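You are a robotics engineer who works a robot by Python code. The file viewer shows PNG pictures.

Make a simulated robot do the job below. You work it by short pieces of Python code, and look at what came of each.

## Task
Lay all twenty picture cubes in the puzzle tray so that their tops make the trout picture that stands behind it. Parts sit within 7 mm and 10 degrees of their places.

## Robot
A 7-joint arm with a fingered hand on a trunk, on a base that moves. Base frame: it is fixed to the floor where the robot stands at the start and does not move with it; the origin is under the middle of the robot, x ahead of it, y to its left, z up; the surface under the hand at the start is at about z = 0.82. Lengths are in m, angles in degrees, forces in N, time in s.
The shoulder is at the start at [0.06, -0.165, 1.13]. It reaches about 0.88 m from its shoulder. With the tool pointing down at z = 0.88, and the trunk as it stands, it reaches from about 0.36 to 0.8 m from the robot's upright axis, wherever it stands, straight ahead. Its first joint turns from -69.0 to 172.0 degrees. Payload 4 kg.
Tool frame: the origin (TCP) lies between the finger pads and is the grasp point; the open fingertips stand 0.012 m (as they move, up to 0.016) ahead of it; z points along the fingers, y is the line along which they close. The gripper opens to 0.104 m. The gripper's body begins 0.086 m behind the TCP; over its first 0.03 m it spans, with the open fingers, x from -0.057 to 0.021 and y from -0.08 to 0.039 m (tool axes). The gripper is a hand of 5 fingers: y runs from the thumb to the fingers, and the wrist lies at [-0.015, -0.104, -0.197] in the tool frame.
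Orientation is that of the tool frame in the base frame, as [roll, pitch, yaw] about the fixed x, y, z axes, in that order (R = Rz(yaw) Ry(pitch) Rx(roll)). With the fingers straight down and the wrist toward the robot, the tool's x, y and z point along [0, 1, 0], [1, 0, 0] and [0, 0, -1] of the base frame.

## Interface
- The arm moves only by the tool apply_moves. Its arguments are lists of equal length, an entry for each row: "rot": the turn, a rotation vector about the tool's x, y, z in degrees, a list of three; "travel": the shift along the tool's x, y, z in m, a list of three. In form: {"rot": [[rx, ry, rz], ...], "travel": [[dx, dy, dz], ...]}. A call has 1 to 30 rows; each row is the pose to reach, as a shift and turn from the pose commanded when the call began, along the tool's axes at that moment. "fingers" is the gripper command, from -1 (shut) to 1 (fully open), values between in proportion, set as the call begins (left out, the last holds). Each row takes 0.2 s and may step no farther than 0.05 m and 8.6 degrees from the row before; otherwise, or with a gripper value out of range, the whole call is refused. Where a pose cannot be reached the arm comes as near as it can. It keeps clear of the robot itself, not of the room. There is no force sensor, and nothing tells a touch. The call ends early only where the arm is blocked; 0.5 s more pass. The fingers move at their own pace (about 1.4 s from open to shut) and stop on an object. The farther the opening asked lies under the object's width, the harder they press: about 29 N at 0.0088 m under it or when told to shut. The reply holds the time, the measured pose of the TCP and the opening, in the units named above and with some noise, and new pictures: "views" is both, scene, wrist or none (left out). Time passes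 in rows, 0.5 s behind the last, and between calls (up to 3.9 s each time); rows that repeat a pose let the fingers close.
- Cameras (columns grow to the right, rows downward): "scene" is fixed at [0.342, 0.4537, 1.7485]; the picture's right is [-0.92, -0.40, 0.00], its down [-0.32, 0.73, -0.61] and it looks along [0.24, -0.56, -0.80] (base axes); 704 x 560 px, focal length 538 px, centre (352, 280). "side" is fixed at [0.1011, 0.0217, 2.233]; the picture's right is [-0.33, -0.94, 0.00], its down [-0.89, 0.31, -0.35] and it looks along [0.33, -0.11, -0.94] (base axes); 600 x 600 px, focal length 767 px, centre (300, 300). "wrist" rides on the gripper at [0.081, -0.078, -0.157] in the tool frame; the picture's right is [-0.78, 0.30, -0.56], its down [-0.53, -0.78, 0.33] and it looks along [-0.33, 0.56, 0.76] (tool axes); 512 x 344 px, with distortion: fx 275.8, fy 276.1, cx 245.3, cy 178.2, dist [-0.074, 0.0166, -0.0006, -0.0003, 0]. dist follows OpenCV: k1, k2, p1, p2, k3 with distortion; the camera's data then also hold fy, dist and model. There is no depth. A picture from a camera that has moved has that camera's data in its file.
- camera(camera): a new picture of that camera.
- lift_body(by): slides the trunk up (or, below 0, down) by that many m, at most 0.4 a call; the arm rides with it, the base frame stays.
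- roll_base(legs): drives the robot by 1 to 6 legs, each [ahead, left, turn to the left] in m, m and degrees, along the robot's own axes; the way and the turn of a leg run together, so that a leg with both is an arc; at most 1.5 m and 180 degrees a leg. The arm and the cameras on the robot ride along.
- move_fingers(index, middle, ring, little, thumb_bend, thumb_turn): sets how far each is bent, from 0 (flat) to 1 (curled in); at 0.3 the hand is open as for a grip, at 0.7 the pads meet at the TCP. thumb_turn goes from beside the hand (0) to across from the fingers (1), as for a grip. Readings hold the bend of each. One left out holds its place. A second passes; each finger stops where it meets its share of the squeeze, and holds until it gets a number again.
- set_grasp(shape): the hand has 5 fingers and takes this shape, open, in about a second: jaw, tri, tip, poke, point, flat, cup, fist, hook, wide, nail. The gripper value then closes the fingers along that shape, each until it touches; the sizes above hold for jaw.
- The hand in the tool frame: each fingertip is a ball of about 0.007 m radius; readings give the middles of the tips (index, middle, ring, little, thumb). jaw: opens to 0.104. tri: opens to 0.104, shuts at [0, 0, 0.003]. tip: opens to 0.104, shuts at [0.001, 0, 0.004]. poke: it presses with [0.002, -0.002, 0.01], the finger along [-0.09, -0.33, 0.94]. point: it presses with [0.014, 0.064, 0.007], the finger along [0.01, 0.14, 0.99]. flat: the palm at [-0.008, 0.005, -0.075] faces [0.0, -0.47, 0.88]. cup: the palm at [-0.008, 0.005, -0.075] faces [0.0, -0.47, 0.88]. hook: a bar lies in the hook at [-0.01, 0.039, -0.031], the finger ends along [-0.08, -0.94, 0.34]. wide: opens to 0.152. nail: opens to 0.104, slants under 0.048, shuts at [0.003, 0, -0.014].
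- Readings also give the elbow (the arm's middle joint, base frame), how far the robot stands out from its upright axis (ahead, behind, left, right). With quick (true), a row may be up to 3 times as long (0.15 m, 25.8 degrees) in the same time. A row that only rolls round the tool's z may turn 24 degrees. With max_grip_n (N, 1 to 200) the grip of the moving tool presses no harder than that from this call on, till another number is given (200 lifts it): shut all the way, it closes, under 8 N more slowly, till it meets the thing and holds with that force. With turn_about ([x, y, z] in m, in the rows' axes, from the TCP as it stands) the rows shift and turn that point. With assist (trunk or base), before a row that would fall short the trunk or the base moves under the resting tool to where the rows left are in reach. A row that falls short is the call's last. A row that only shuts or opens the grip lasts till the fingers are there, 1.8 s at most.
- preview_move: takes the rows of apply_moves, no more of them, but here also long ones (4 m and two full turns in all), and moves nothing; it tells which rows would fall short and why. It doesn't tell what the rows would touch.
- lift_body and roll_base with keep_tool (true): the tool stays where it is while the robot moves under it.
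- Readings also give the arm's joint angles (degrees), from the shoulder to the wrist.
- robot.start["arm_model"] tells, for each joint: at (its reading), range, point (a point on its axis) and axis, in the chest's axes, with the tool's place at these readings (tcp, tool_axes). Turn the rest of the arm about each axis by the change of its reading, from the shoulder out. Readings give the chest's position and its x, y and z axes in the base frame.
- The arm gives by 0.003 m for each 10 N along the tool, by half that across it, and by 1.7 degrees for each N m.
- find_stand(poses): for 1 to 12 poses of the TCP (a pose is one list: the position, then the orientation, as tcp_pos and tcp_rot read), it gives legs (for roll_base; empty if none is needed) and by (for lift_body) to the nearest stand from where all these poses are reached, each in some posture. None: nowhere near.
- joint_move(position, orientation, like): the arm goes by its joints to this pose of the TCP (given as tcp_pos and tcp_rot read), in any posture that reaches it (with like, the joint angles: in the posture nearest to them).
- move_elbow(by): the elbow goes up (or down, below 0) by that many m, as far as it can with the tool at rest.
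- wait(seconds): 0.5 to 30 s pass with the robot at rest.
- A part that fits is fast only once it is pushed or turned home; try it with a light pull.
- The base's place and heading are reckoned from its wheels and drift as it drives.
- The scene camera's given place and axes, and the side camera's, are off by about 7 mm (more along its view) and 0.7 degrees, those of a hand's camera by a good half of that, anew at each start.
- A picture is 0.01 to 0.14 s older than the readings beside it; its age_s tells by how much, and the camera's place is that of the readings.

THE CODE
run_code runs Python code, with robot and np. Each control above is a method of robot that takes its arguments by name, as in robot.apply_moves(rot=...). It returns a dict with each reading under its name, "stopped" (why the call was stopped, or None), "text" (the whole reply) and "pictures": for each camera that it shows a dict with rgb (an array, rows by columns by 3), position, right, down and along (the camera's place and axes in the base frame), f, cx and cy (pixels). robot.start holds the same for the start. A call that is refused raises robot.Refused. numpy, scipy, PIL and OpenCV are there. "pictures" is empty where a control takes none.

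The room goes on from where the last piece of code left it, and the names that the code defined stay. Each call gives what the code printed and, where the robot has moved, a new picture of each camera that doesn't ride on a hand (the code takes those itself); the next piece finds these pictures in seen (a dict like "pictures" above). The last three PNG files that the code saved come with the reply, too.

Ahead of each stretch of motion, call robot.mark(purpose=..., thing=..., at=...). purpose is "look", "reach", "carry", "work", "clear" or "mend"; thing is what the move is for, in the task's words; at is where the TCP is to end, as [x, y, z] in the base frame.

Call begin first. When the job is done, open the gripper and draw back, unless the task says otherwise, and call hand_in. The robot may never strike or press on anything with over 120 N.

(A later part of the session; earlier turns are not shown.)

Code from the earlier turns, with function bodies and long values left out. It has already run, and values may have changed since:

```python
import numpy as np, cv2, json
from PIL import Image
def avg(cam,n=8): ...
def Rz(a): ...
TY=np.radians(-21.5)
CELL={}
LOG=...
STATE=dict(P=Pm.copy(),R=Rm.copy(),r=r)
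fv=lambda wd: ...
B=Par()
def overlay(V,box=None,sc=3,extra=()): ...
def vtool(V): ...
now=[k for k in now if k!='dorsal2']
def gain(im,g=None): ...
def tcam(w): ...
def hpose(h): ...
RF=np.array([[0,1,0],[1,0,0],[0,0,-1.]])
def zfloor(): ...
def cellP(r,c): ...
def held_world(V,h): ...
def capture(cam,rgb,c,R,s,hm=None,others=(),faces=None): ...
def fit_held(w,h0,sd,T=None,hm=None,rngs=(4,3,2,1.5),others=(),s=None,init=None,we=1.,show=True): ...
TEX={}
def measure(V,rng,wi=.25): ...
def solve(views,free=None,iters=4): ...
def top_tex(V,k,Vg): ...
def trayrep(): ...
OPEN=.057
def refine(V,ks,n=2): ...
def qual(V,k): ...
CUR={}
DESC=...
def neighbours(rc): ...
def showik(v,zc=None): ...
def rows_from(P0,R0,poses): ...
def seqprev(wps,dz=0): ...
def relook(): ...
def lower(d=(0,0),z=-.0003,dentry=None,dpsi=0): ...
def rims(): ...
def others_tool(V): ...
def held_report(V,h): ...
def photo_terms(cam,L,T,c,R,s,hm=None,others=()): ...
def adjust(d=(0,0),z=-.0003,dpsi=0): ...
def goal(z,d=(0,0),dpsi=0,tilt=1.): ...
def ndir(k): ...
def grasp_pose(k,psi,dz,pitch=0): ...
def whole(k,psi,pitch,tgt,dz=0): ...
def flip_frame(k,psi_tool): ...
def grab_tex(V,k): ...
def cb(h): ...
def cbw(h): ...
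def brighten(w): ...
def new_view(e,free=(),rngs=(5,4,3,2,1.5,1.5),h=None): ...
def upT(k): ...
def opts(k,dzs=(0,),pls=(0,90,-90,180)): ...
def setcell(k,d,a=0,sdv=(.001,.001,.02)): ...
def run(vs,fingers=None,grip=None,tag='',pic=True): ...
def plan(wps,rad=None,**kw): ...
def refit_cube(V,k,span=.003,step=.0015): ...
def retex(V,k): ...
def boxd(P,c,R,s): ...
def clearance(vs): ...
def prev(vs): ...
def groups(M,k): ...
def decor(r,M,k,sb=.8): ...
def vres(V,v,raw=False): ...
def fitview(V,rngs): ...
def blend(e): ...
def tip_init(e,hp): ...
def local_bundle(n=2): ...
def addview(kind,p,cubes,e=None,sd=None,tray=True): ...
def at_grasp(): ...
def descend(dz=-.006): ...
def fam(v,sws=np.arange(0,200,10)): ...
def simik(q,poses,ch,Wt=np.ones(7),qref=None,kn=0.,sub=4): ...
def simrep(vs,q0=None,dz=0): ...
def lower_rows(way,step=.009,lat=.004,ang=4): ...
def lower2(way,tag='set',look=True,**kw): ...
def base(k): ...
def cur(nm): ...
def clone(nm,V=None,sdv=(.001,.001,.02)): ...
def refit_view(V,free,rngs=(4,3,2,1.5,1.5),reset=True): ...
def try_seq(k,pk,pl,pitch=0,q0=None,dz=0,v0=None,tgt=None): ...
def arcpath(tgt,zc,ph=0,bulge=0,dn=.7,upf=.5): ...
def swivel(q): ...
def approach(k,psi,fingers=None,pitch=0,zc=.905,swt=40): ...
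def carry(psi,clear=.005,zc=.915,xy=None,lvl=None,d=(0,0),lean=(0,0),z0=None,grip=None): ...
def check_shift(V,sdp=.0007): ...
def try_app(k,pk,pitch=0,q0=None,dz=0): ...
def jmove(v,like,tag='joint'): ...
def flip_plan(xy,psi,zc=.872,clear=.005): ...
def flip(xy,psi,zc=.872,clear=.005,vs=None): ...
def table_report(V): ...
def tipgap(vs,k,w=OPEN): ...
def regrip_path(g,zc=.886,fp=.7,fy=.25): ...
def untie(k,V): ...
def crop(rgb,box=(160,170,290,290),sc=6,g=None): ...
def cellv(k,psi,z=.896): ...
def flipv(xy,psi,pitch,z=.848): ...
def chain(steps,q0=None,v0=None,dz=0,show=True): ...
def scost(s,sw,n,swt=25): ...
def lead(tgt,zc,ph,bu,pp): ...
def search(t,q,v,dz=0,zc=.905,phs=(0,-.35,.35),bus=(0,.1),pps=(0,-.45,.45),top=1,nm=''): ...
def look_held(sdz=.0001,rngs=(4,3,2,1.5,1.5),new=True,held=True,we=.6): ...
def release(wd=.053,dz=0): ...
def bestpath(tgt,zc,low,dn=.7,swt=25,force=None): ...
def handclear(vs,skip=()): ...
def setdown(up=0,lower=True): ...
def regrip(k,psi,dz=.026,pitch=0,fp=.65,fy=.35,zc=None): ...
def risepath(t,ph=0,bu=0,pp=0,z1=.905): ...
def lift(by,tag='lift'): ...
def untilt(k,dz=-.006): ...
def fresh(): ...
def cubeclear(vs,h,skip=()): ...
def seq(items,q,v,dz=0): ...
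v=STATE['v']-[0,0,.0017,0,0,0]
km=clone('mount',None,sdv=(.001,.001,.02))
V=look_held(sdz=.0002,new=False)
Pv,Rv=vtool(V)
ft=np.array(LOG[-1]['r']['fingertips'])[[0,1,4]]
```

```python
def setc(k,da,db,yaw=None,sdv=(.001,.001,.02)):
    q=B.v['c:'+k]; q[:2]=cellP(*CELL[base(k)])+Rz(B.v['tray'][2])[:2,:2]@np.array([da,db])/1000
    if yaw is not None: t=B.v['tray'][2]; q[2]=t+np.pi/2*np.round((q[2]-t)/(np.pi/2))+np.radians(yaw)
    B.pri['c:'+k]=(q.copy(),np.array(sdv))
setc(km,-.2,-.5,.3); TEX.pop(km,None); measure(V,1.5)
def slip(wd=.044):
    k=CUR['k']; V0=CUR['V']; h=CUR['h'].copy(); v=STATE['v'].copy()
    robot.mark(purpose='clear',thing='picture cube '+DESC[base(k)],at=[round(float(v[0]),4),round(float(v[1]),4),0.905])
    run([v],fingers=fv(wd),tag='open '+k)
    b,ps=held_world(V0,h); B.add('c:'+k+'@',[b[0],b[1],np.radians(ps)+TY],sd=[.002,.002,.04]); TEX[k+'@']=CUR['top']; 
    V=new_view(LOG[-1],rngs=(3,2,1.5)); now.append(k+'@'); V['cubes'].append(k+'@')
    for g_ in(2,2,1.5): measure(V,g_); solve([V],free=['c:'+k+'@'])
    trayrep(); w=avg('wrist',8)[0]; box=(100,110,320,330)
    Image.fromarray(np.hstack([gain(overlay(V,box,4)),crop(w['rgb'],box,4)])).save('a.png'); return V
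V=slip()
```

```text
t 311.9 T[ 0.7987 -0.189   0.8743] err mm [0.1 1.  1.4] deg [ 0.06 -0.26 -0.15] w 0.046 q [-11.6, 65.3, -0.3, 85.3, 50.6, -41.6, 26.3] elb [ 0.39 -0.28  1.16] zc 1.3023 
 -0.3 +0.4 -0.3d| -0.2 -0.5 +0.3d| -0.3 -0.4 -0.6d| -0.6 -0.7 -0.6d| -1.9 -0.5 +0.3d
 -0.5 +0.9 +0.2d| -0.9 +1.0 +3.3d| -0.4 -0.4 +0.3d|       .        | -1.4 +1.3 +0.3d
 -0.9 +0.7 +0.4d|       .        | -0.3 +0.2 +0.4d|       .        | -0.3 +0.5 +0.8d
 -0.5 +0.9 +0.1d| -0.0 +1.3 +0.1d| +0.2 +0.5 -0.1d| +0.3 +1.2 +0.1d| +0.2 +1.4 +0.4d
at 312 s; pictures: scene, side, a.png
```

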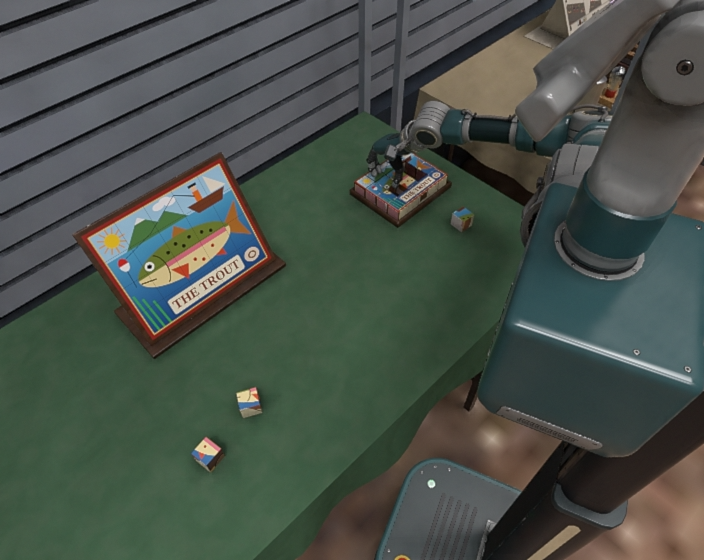

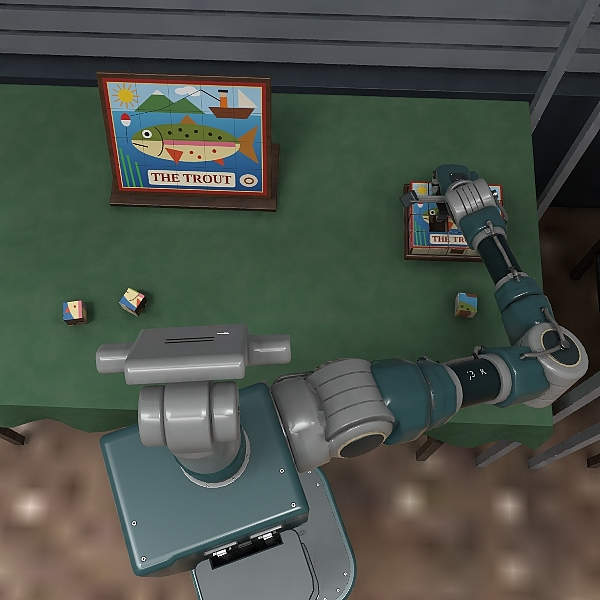

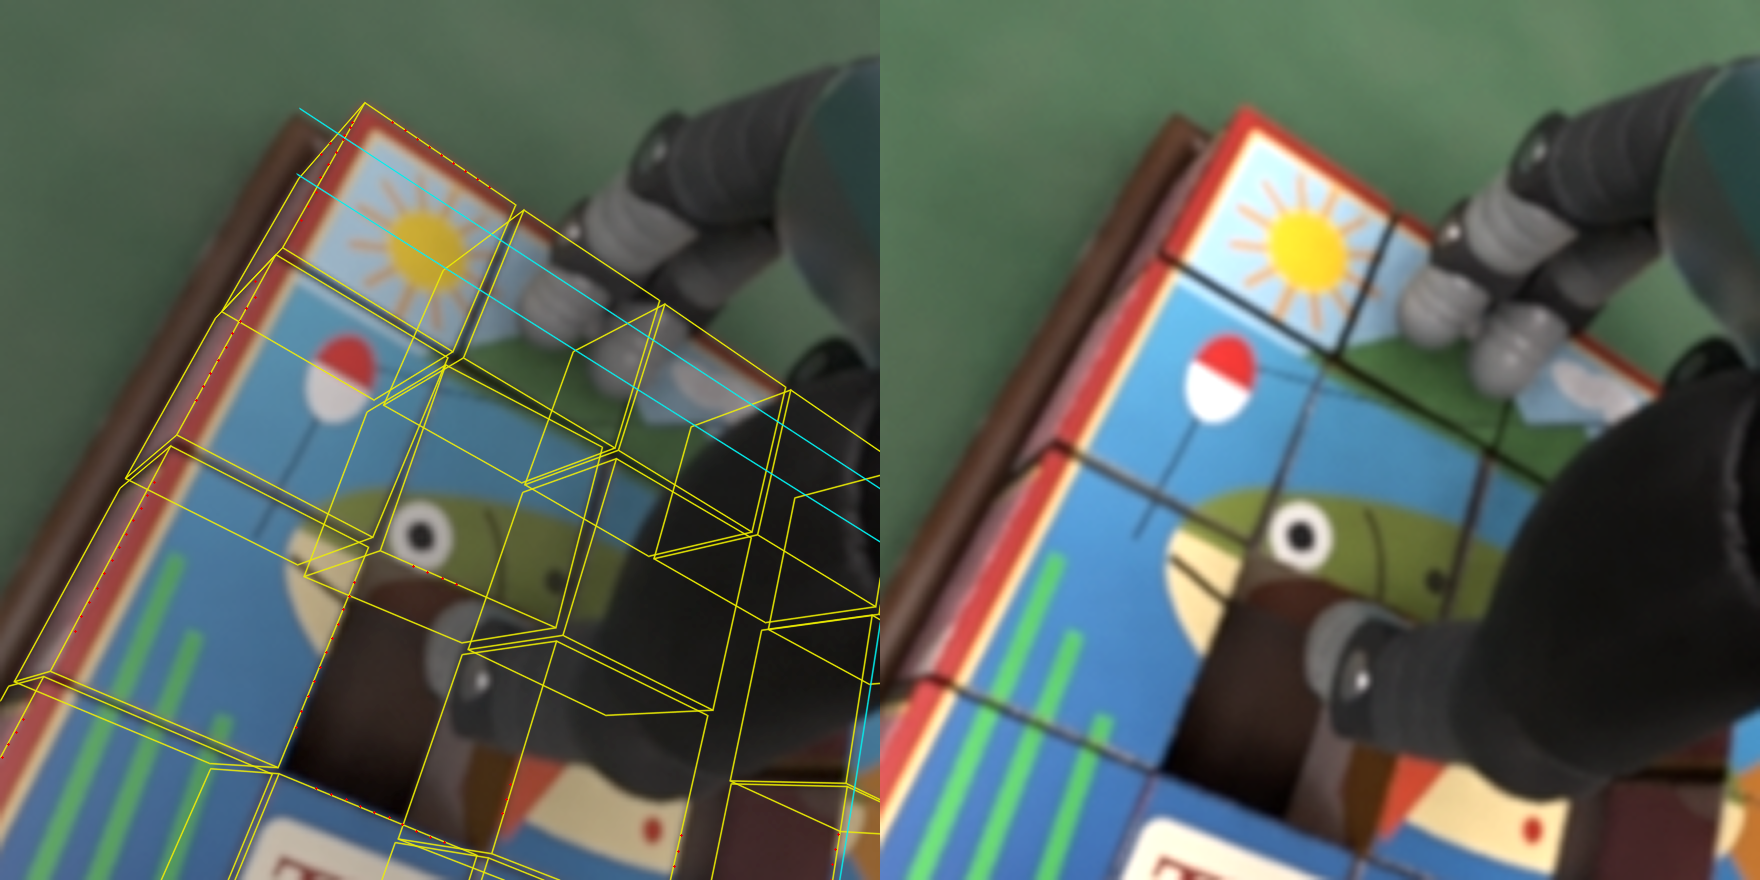

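```python
V=approach('back',-95,fingers=fv(OPEN),swt=30,zc=.9)
descend(-.002)
Image.fromarray(gain(overlay(CUR['Vg'],(110,130,330,310),5))).save('b.png')
```

```text
clearance {'picture': 0.291, 'foot': 0.299, 'pole': 0.195, 'cubes': 0.034}
path (0, 0, 0) 14 rows {'q': [-23, 38, 19, 106, 7, -105, 109], 'margin': 5, 'step': 11.8, 'q2max': 67, 'q6max': -43, 'elbz': 1.05, 'pole': 0.16} swivel 56 every row is in reach
t 315.8 T[ 0.5986 -0.2375  0.8869] err mm [0.2 2.1 0.4] deg [-0.1  -0.1   0.13] w 0.0576 q [-24.1, 40.6, 22.0, 112.1, 9.5, -111.3, 107.7] elb [ 0.29 -0.23  1.06] zc 1.299 
cube moved by [-0.  0. -0.] quality (55, 0.58) view [-0.1 -1.1 -0.7 -5.1  3.3 -3.3]
t 316.7 T[ 0.5998 -0.2411  0.85  ] err mm [ 1.2  0.1 -1.1] deg [-0.1  -0.1   0.28] w 0.0576 q [-23.5, 38.6, 19.4, 107.6, 7.1, -106.2, 108.5] elb [ 0.28 -0.22  1.05] zc 1.299 
in tool [-0.3 -0.2 15.6] [ 0.1  0.2 -1.2] (54, 0.38) {'+z': 636, '+y': 544, '-x': 456}
at 317 s; pictures: scene, side, a.png, b.png
```

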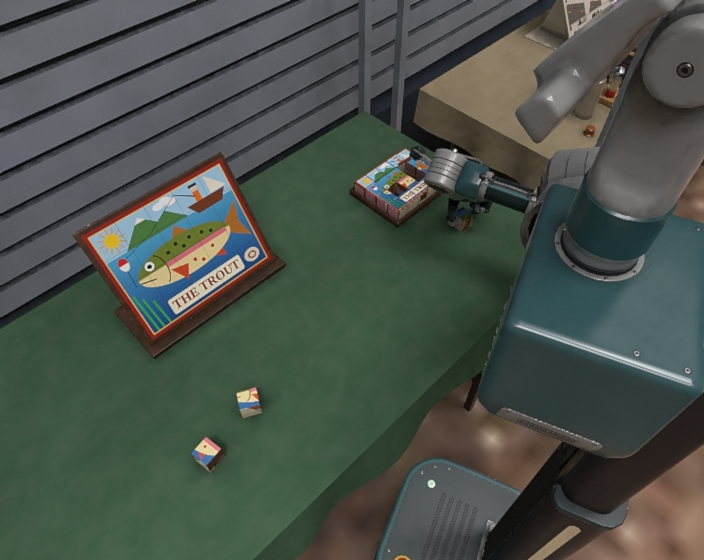

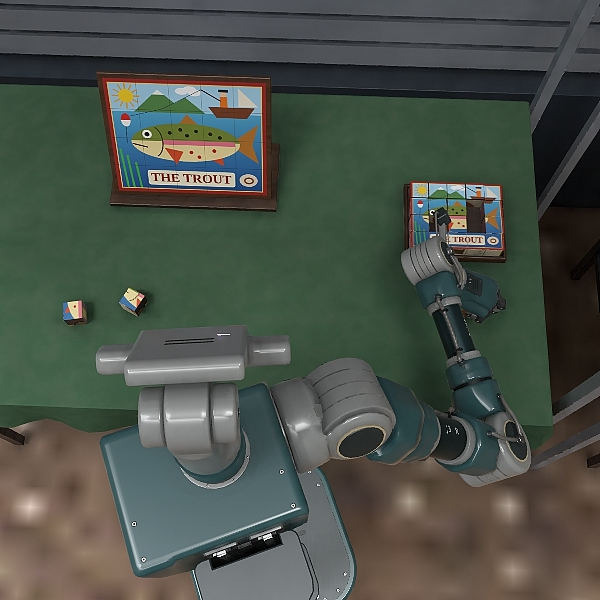

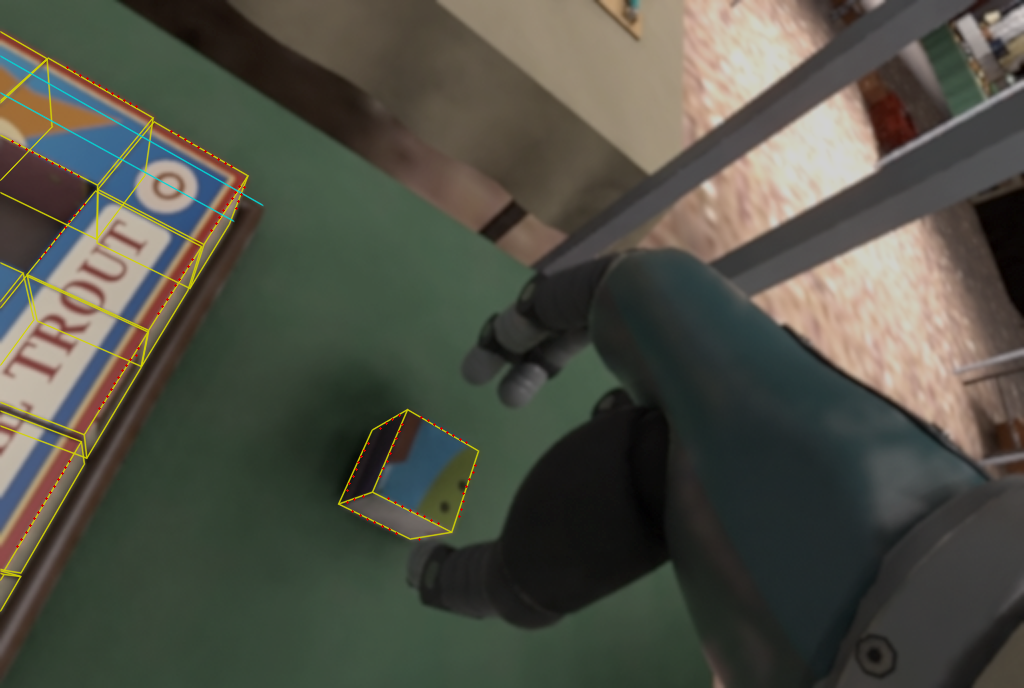

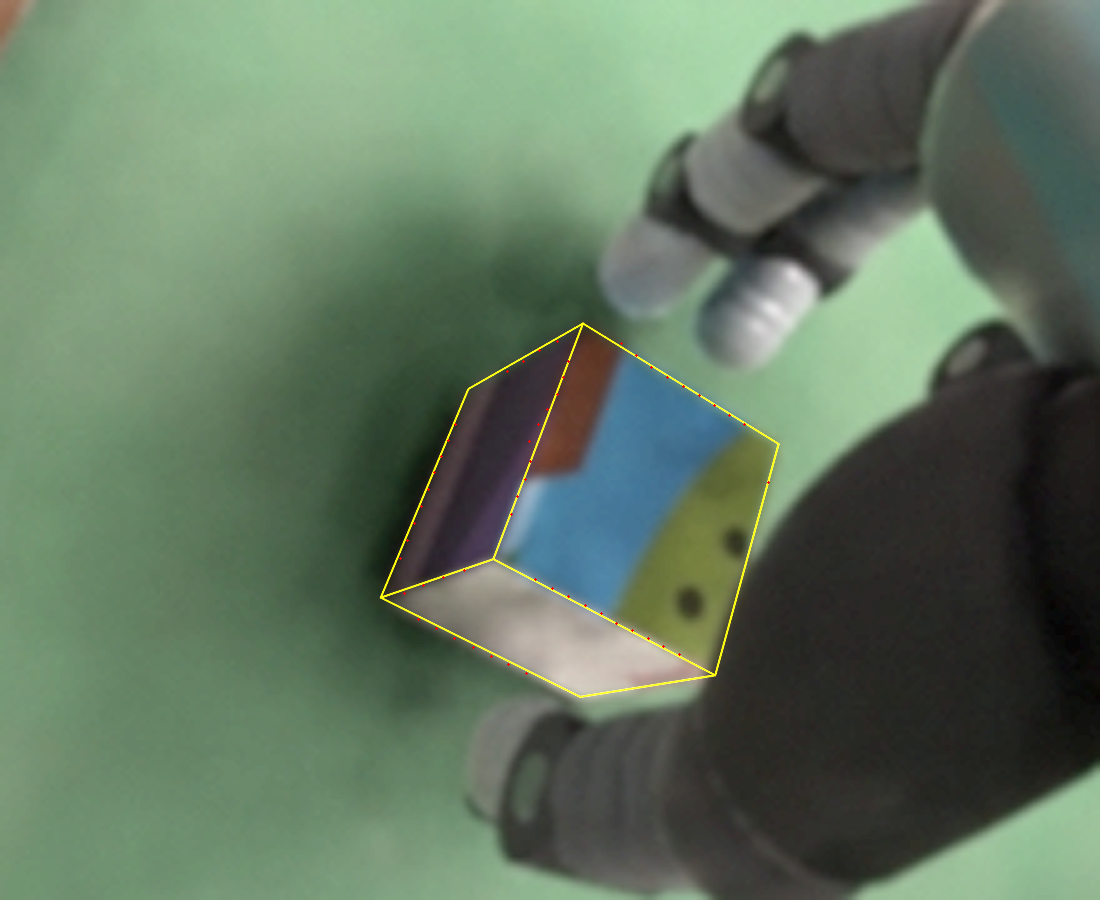

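```python
print(CUR['k'],STATE['r']['t'],now)
V=carry(-90,d=(-2.5,2.4),lean=(0,-9),zc=.915); check_shift(V); trayrep(); Image.fromarray(gain(overlay(V,sc=2))).save('b.png')
```

```text
back 316.7 ['back', 'belly', 'gill', 'dorsal2@', 'THE2@', 'pinkB3@', 'OUT@', 'reed@', 'TR@', 'ring@', 'pinkA2@', 'mouth@', 'pinkC2@', 'cloud4@', 'sun2@', 'purple4@', 'tan2@', 'pinkD2@', 'mount3@', 'eye@']
clearance {'picture': 0.262, 'foot': 0.295, 'pole': 0.194, 'cubes': 0.039}
path (0, 0, 0) 7 rows {'q': [18, 45, -3, 65, 7, -93, 96], 'margin': 2, 'step': 10.8, 'q2max': 50, 'q6max': -93, 'elbz': 1.06, 'pole': 0.22} swivel 50 every row is in reach
t 320.1 T[ 0.7954 -0.2646  0.8991] err mm [-0.3  0.1 -0.9] deg [ 0.1   0.   -0.05] w 0.032 q [16.9, 48.5, 5.1, 69.9, 15.5, -97.3, 90.2] elb [ 0.46 -0.19  1.09] zc 1.3 
held mm [ 0.06 -1.35 15.85] deg [ 2.29 -0.73 -0.79] bottom [-0.17 -2.06 33.55] sd [0.14 0.16 0.27] [0.34 0.21 0.14] n 42 res 0.76 0.77
  tips [[9.1, 23.6, 3.7], [-9.0, 22.9, 4.3], [-0.3, -24.8, 2.9]] mid -0.78 prior [-0.3 -1.  15.6]
  -> bottom off cell [-1.82  4.73] height 41.0 yaw 0.16 lean [  0.4 -11.2] view [-0.3  0.9  0.6  3.8 -2.5  3.3]
shifts {'dorsal2@': [-0.1, -0.2, 0.2], 'pinkB3@': [0.6, -0.8, 1.2], 'TR@': [-1.0, 0.0, 0.3], 'cloud4@': [0.1, 0.3, -0.2], 'purple4@': [0.1, -0.3, -1.1], 'tan2@': [0.1, 0.4, 1.9], 'pinkD2@': [0.2, -0.3, -0.4], 'mount3@': [-0.0, -0.0, 0.0], 'eye@': [-0.2, 0.1, 0.2]} view [-0.2  0.1 -0.6  2.  -1.7  1.5]
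 -0.3 +0.4 -0.3d| -0.2 -0.5 +0.3d| -0.3 -0.4 -0.6d| -0.6 -0.7 -0.6d| -1.9 -0.5 +0.3d
 -0.5 +0.9 +0.2d| -0.9 +1.0 +3.3d| -0.4 -0.4 +0.3d|       .        | -1.4 +1.3 +0.3d
 -0.9 +0.7 +0.4d|       .        | -0.3 +0.2 +0.4d|       .        | -0.3 +0.5 +0.8d
 -0.5 +0.9 +0.1d| -0.0 +1.3 +0.1d| +0.2 +0.5 -0.1d| +0.3 +1.2 +0.1d| +0.2 +1.4 +0.4d
at 320 s; pictures: scene, side, a.png, b.png
```

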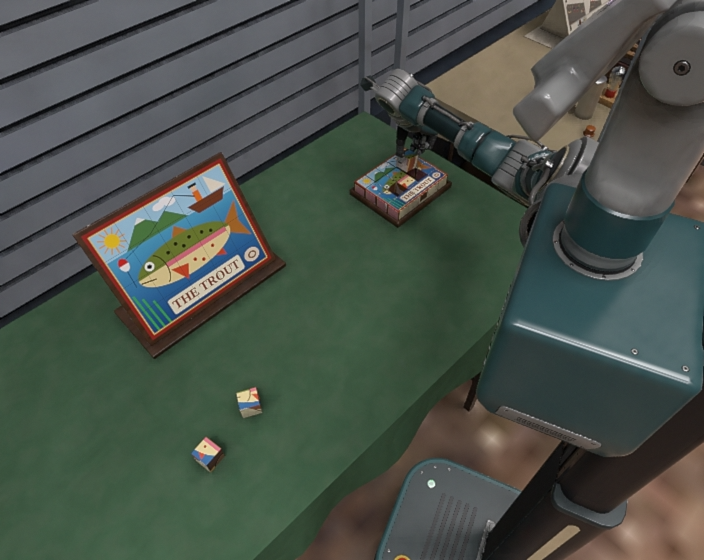

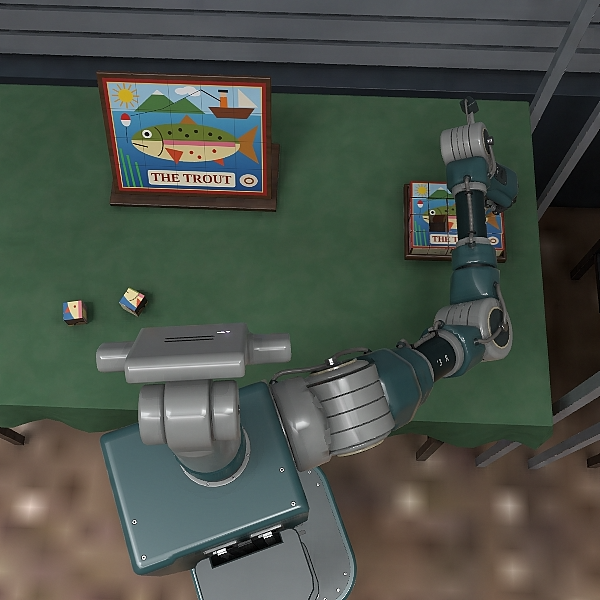

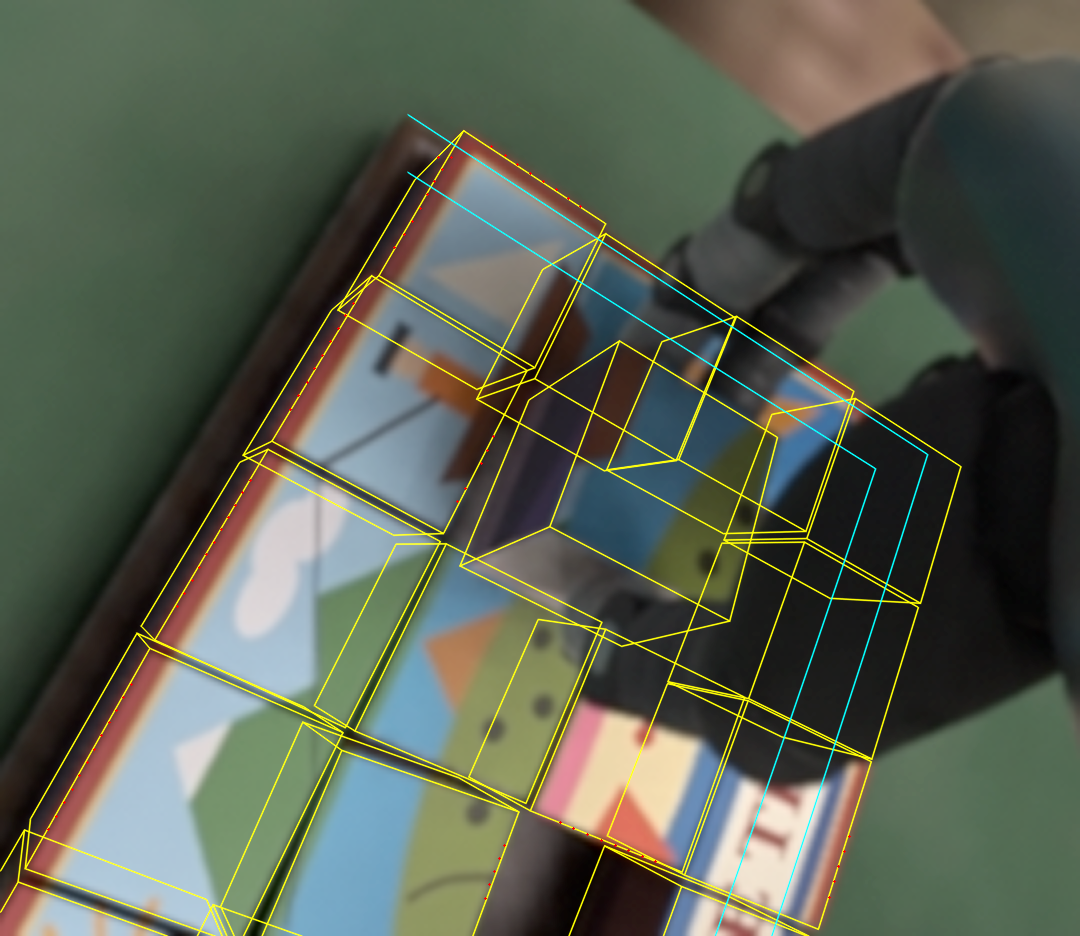

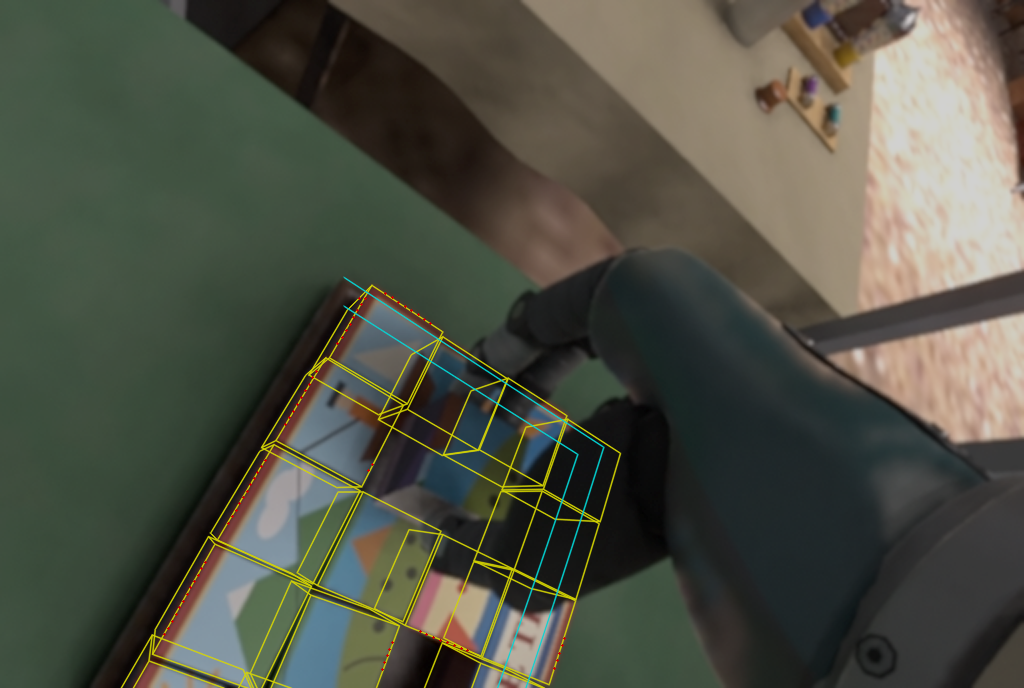

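```python
e=LOG[-1]; w12=avg('wrist',20)[0]; e['w']=w12
sd_=np.array([.001,.0005,.0001,.015,.015,.03])
h1,im1=fit_held(brighten(w12),CUR['hp'],sd_,None,others=others_tool(V),we=1,init=CUR['hp'],rngs=(2.5,2,1.5,1.5))
h2,im2=fit_held(brighten(w12),CUR['hp'],sd_,CUR['TX'],others=others_tool(V),we=.3,init=CUR['hp'],rngs=(2.5,2,1.5,1.5))
for h_ in(h1,h2,CUR['hp']): held_report(V,h_)
A_=crop(CUR['Vg']['p']['rgb'],sc=5); B_=crop(w12['rgb'],sc=5,g=3.4)
for im in(A_,B_):
    for x in range(0,650,50): im[:,x]=(255,255,255)
    for y in range(0,600,50): im[y,:]=(255,255,255)
Image.fromarray(np.vstack([np.hstack([im1,im2]),np.hstack([A_,B_])])).save('a.png')
```

```text
held mm [-0.28 -1.06 15.56] deg [ 1.02 -1.01 -0.92] bottom [-0.59 -1.38 33.27] sd [0.11 0.11 0.1 ] [0.53 0.31 0.41] n 43 res 0.53 
held mm [ 0.04 -1.61 15.95] deg [ 3.1  -0.64 -0.62] bottom [-0.17 -2.57 33.64] sd [0.16 0.18 0.31] [0.4  0.22 0.15] n 42 res 0.4 0.77
  -> bottom off cell [-2.25  4.01] height 41.2 yaw 0.3 lean [ 0.7 -9.9] view [-0.3  0.9  0.6  3.8 -2.5  3.3]
  -> bottom off cell [-1.81  5.24] height 41.0 yaw -0.0 lean [  0.3 -12. ] view [-0.3  0.9  0.6  3.8 -2.5  3.3]
  -> bottom off cell [-1.99  3.61] height 41.1 yaw 0.08 lean [-0.3 -8.9] view [-0.3  0.9  0.6  3.8 -2.5  3.3]
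at 320 s; pictures: a.png
```

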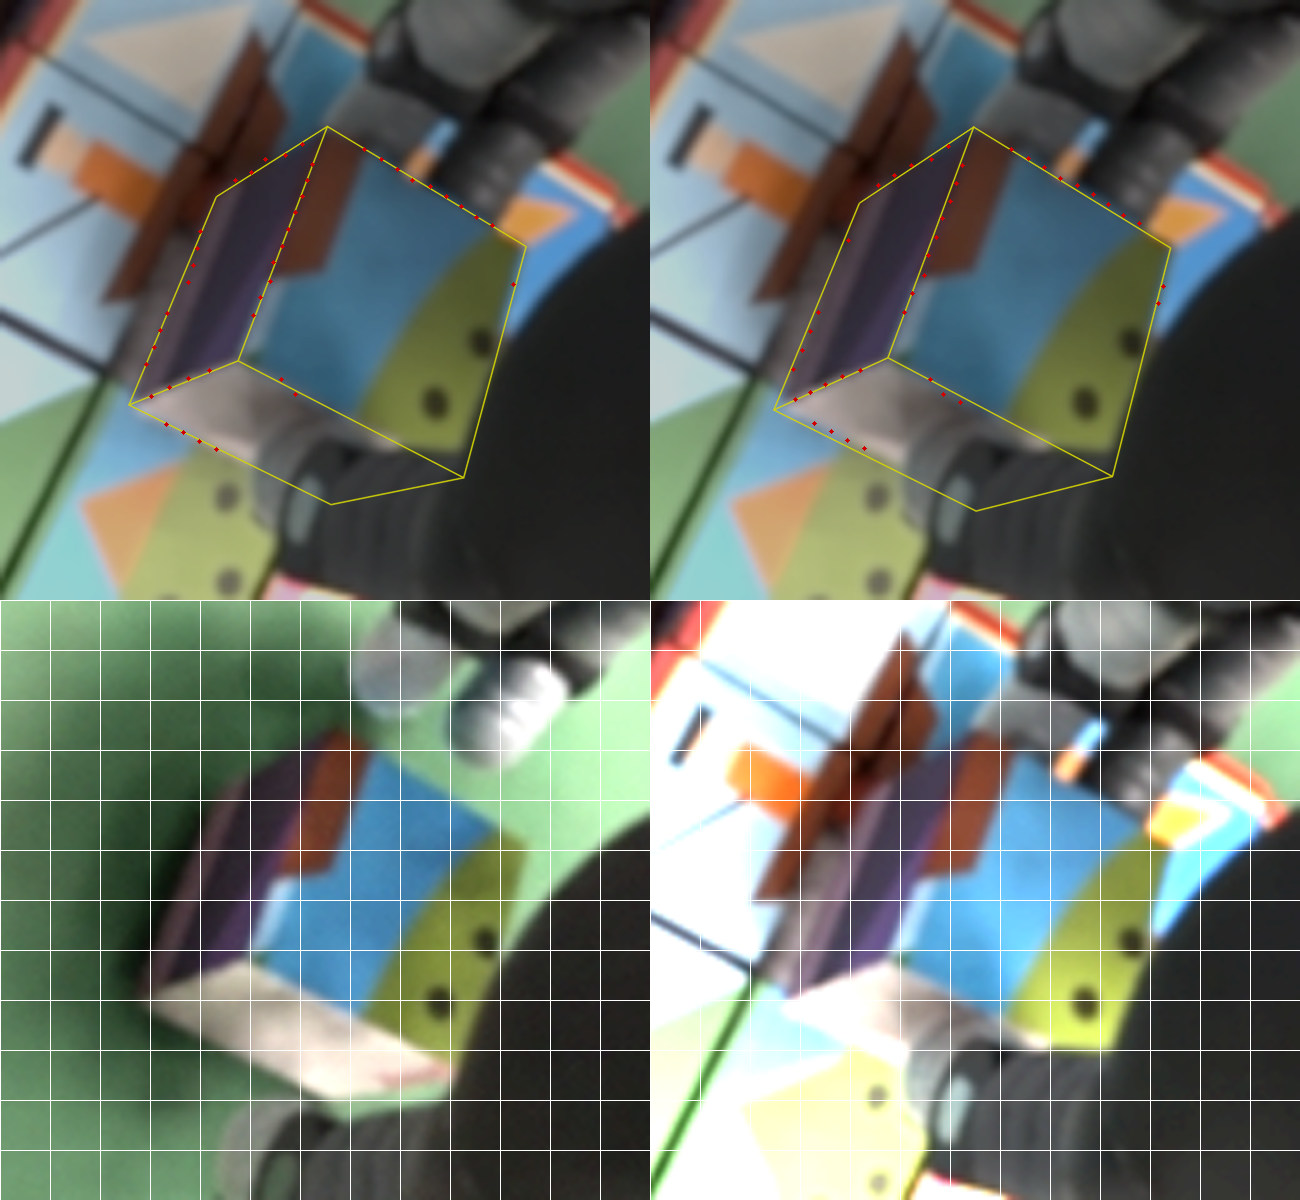

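```python
CUR['h']=h1.copy(); CUR['hp'][3:]=h1[3:]; CUR['hp'][0]=h1[0]
CUR['TX']=capture(tcam(w12),w12['rgb'],hpose(h1)[0],hpose(h1)[1]@RF,B.v['s'][0],V['hm'],others_tool(V))
lower2([(39,-2.5,2.6,0,-9.5),(35.2,-2.5,2.4,0,-9.5),(35,-2.5,-1.6,0,-9.5),(35,-2.5,-1.7,0,-8.5),(32.5,-2.5,-1.8,0,-4.5),(28,-2.3,-1.4,0,0)],tag='enter',look=False,step=.004,lat=.0022,ang=2.5)
kB=clone('pinkB',None); setc(kB,-1.2,-.2)
V=look_held(sdz=.0001,rngs=(3,2,1.5),we=.9); check_shift(V)
w=avg('wrist',12)[0]; Image.fromarray(crop(w['rgb'],(130,130,300,310),6,2.6)).save('b.png')
```

```text
9 rows {'q': [17, 47, -1, 70, 7, -96, 96], 'margin': 19, 'step': 2.0, 'q2max': 48, 'q6max': -95, 'elbz': 1.08, 'pole': 0.25}
t 322.5 T[ 0.7952 -0.2643  0.8867] err mm [-0.   0.1 -0.8] deg [ 0.05 -0.14  0.04] w 0.0321 q [16.8, 47.7, -2.0, 70.9, 8.0, -97.1, 96.7] elb [ 0.46 -0.19  1.09] zc 1.3005 
held mm [-0.37 -1.17 15.53] deg [ 1.43 -1.4  -0.9 ] bottom [-0.81 -1.61 33.24] sd [0.08 0.12 0.1 ] [0.31 0.18 0.13] n 36 res 0.47 0.4
  tips [[9.4, 22.0, 3.5], [-9.0, 22.9, 4.3], [-0.3, -24.8, 2.9]] mid -1.18 prior [-0.3 -1.4 15.6]
  -> bottom off cell [-2.75 -0.95] height 27.5 yaw -0.16 lean [ 0.5 -0.5] view [-0.2  0.9  1.1  2.9 -3.3  2.3]
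shifts {'dorsal2@': [0.1, 0.3, 0.3], 'pinkB4@': [0.6, -1.0, 1.3], 'TR@': [-1.1, 0.3, -0.0], 'cloud4@': [0.1, 0.5, -0.2], 'purple4@': [-0.1, -0.4, -1.3], 'tan2@': [-0.3, 0.1, 0.3], 'pinkD2@': [0.2, -0.3, -0.4], 'mount3@': [0.0, 0.0, -0.0], 'eye@': [-0.2, 0.3, -0.2]} view [-0.4 -0.1 -0.3 -0.1 -0.9  1.9]
at 322 s; pictures: scene, side, a.png, b.png
```

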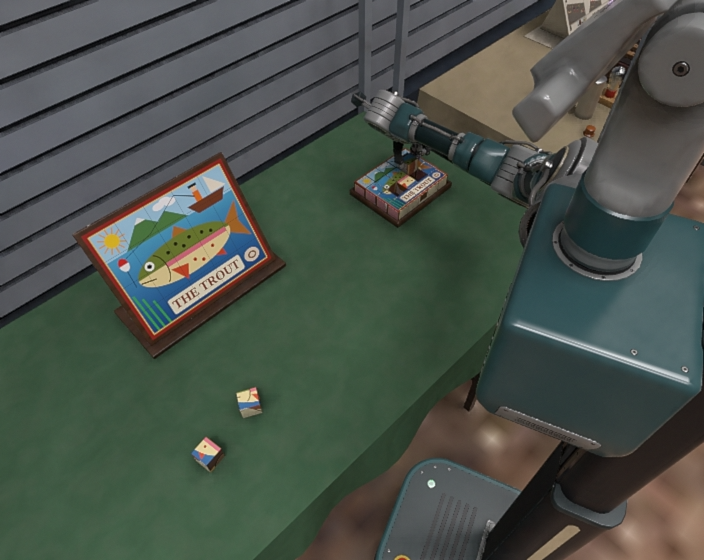

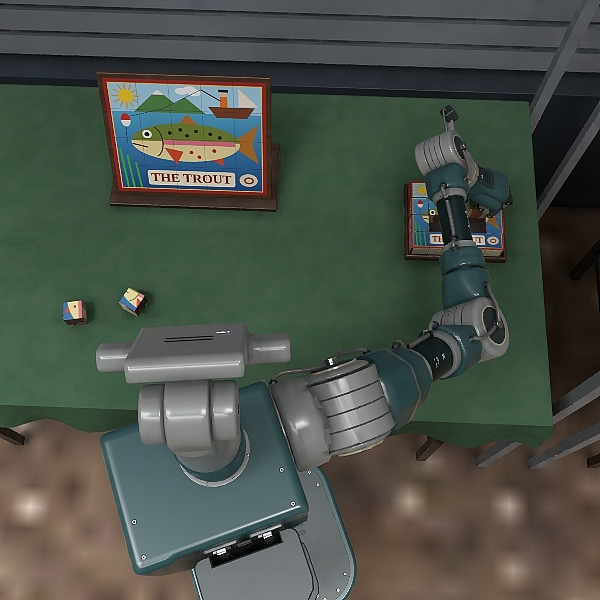

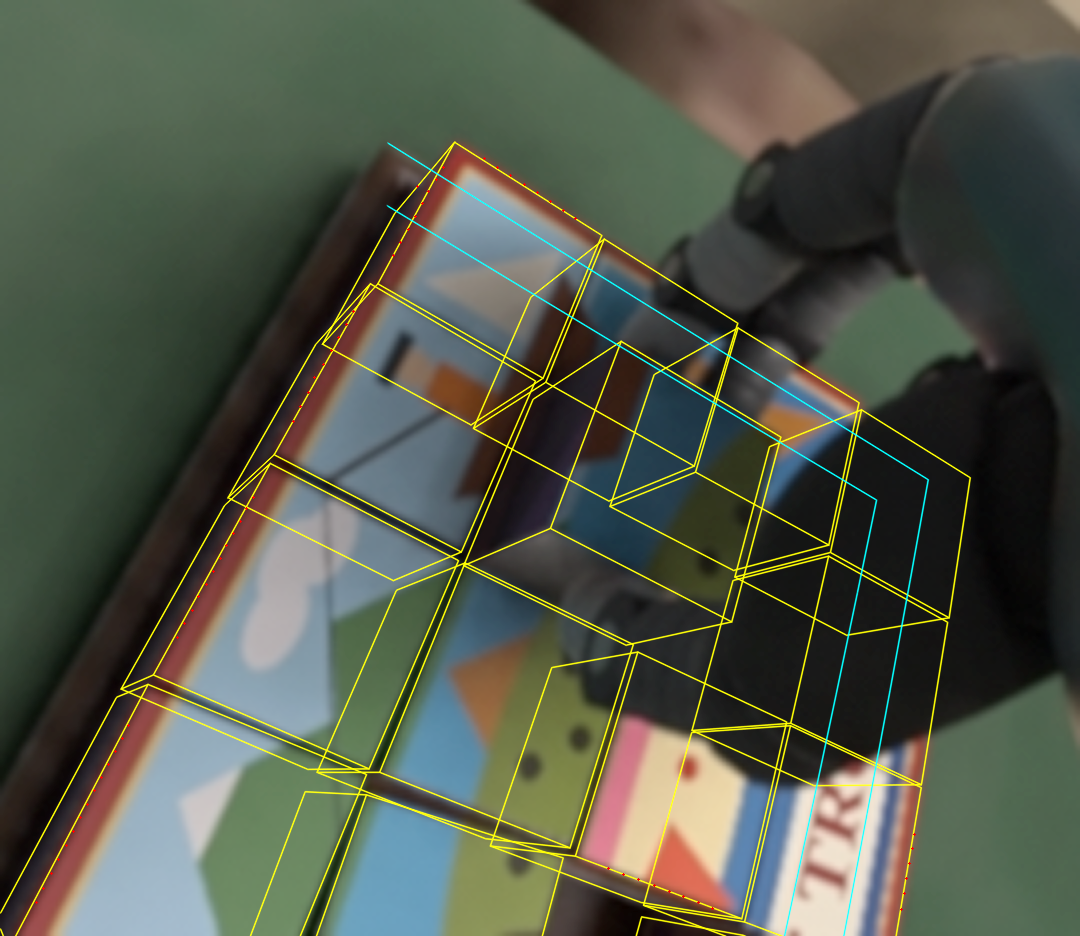

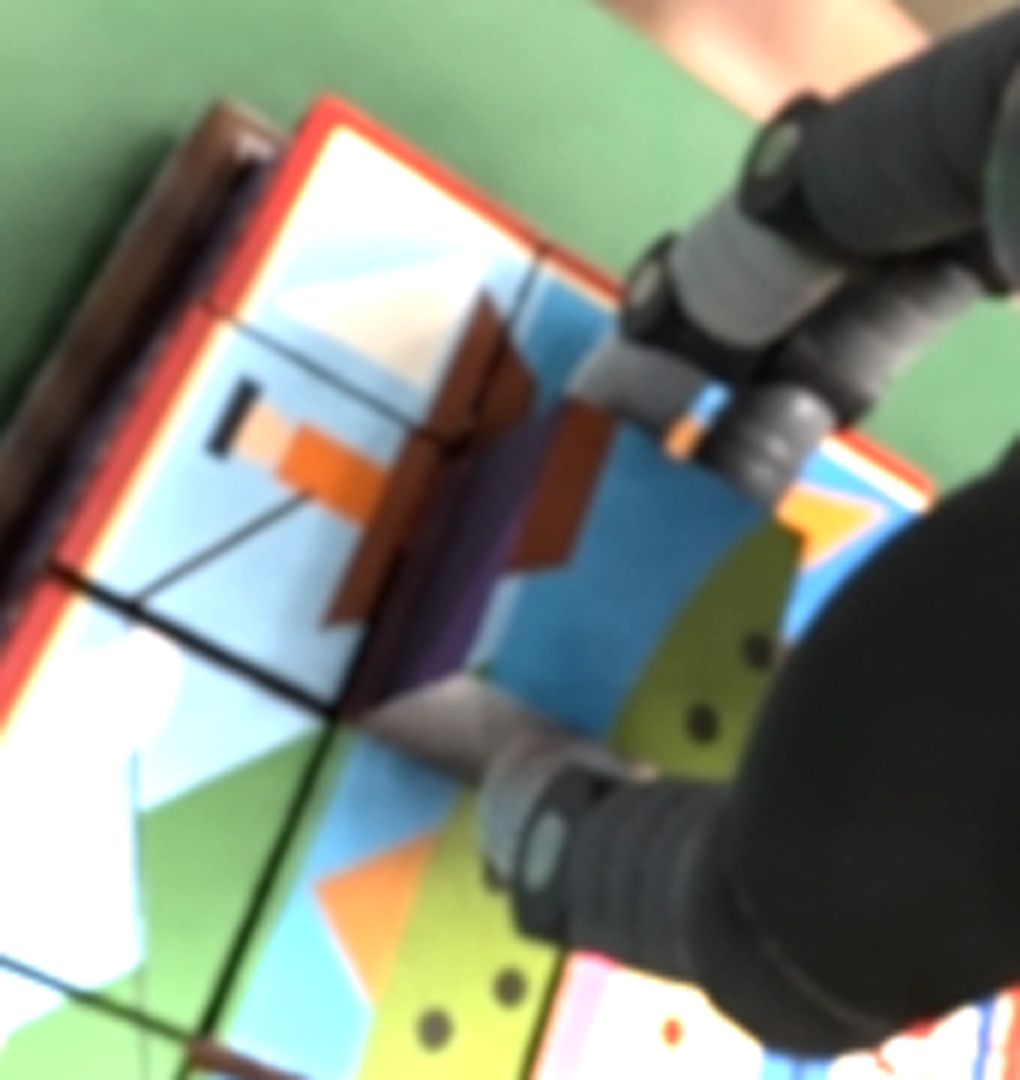

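```python
lower2([(22,-.8,-.7),(16,1.1,-.6),(14.4,1.3,-.6)],look=False,step=.006,lat=.002)
V=look_held(sdz=.0002,rngs=(3,2,1.5),we=.9); check_shift(V)
Pv,Rv=vtool(V); ft=np.array(LOG[-1]['r']['fingertips'])[[0,1,4]]; print('tips over tops mm',(((Pv+ft@Rv.T)[:,2]-.007-zfloor()-.0354)*1000).round(1))
```

```text
4 rows {'q': [17, 47, -3, 68, 7, -94, 97], 'margin': 20, 'step': 2.0, 'q2max': 47, 'q6max': -94, 'elbz': 1.08, 'pole': 0.26}
t 323.5 T[ 0.7992 -0.2638  0.875 ] err mm [ 0.2 -0.1  0.6] deg [ 0.02 -0.05 -0.19] w 0.0321 q [17.2, 46.8, -2.9, 69.0, 6.9, -94.8, 97.2] elb [ 0.46 -0.18  1.09] zc 1.3006 
held mm [-0.35 -1.08 15.51] deg [ 1.28 -1.3  -0.98] bottom [-0.75 -1.47 33.22] sd [0.16 0.15 0.19] [0.37 0.32 0.15] n 23 res 0.62 0.56
  tips [[9.4, 22.0, 3.5], [-9.0, 22.9, 4.3], [-0.3, -24.8, 2.9]] mid -1.18 prior [-0.3 -1.4 15.6]
  -> bottom off cell [ 0.53 -1.27] height 16.1 yaw 0.36 lean [-0.   0.2] view [ 0.4  1.3  1.   3.5 -1.6  2.7]
shifts {'dorsal2@': [0.0, 0.4, 1.3], 'pinkB4@': [0.9, -0.9, -0.8], 'TR@': [-0.6, 0.2, 0.2], 'cloud4@': [0.0, 0.4, -0.1], 'purple4@': [-0.2, -0.0, -1.2], 'tan2@': [-0.1, -0.1, -0.1], 'pinkD2@': [0.4, -0.1, -0.0], 'mount3@': [-0.2, -0.0, 0.0], 'eye@': [-0.1, 0.1, -0.1]} view [ 0.2  0.6  0.2  1.1 -0.2  1.4]
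tips over tops mm [4.2 3.  3.4]
at 323 s; pictures: scene, side, a.png
```

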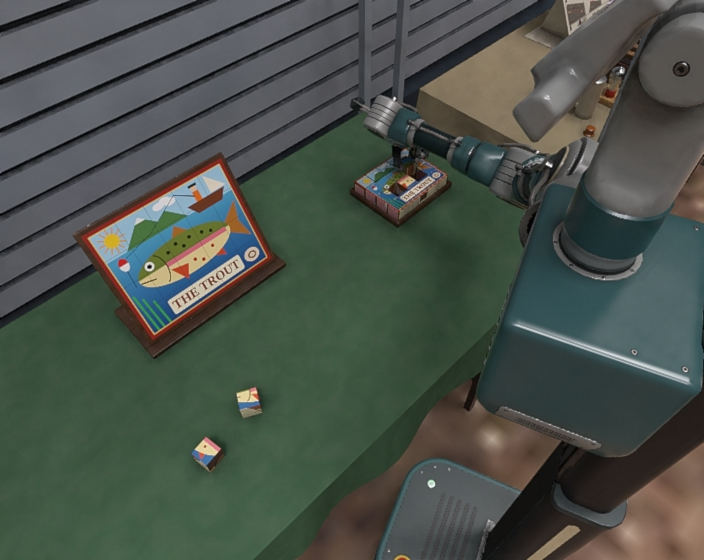

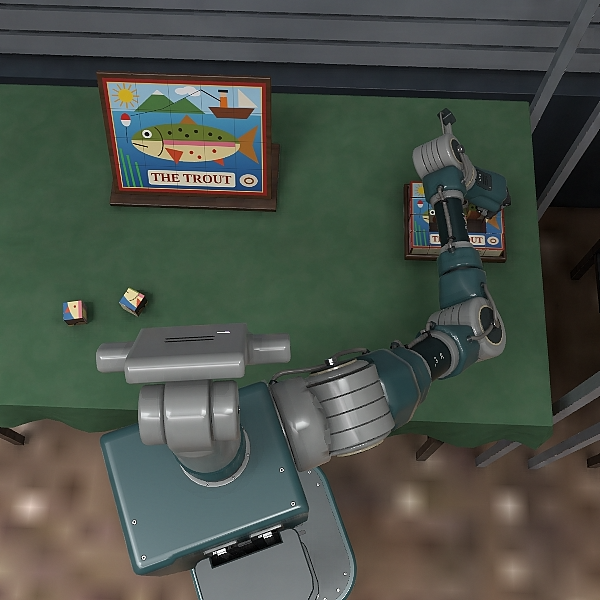

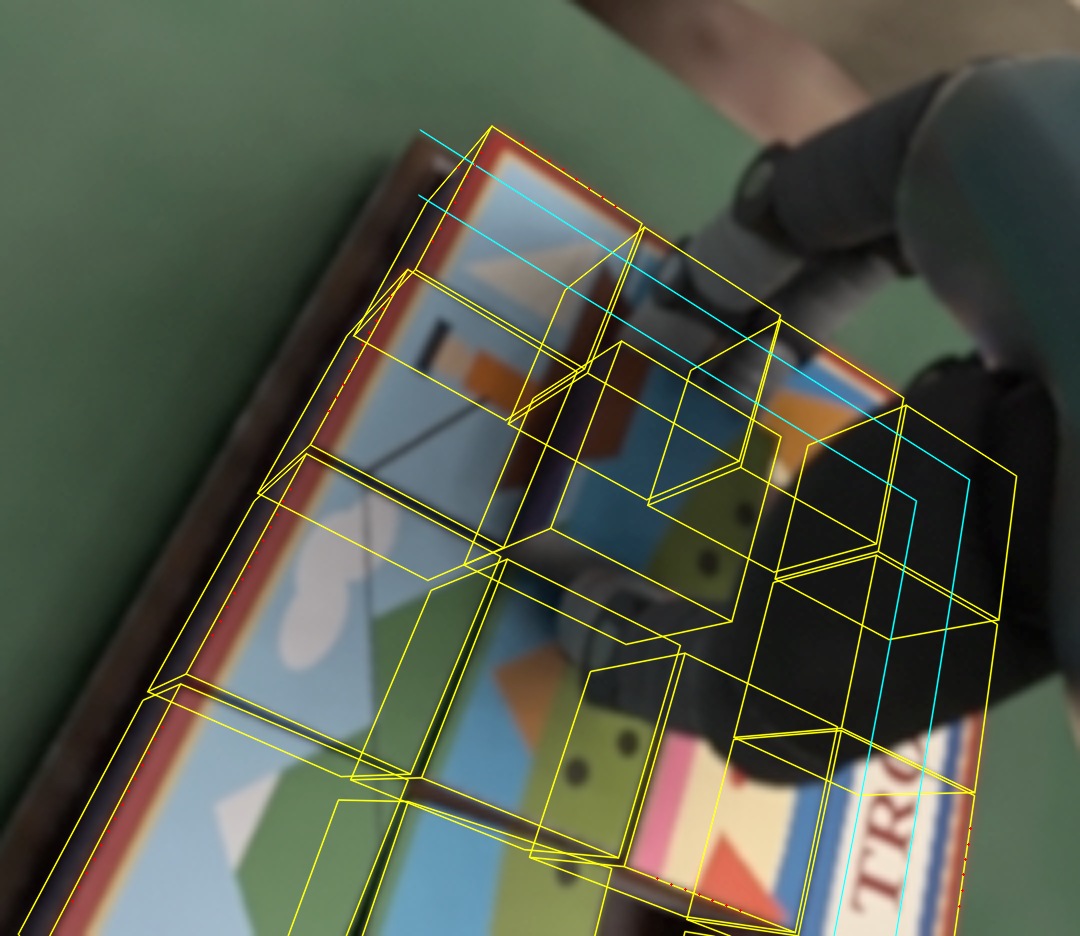

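```python
run([STATE['v']-[0,0,.0023,0,0,0]],tag='set back',pic=False)
V=slip()
```

```text
t 323.8 T[ 0.7997 -0.2637  0.8748] err mm [0.7 0.  2.7] deg [ 0.12  0.05 -0.19] w 0.032 q [17.4, 46.7, -2.9, 68.6, 6.9, -94.5, 97.1] elb [ 0.46 -0.18  1.08] zc 1.2998 
t 325.2 T[ 0.8006 -0.2636  0.8742] err mm [1.6 0.1 2.1] deg [ 0.22 -0.06 -0.09] w 0.0438 q [17.5, 46.7, -2.9, 68.4, 6.9, -94.4, 97.1] elb [ 0.46 -0.18  1.08] zc 1.3 
 -0.3 +0.4 -0.3d| -0.2 -0.5 +0.3d| -0.3 -0.4 -0.6d| -0.6 -0.7 -0.6d| -1.9 -0.5 +0.3d
 -0.5 +0.9 +0.2d| -0.9 +1.0 +3.3d| -0.4 -0.4 +0.3d| +1.3 -0.5 +1.2d| -1.2 -0.2 +0.3d
 -0.9 +0.7 +0.4d|       .        | -0.3 +0.2 +0.4d|       .        | -0.3 +0.5 +0.8d
 -0.5 +0.9 +0.1d| -0.0 +1.3 +0.1d| +0.2 +0.5 -0.1d| +0.3 +1.2 +0.1d| +0.2 +1.4 +0.4d
at 325 s; pictures: scene, side, a.png
```

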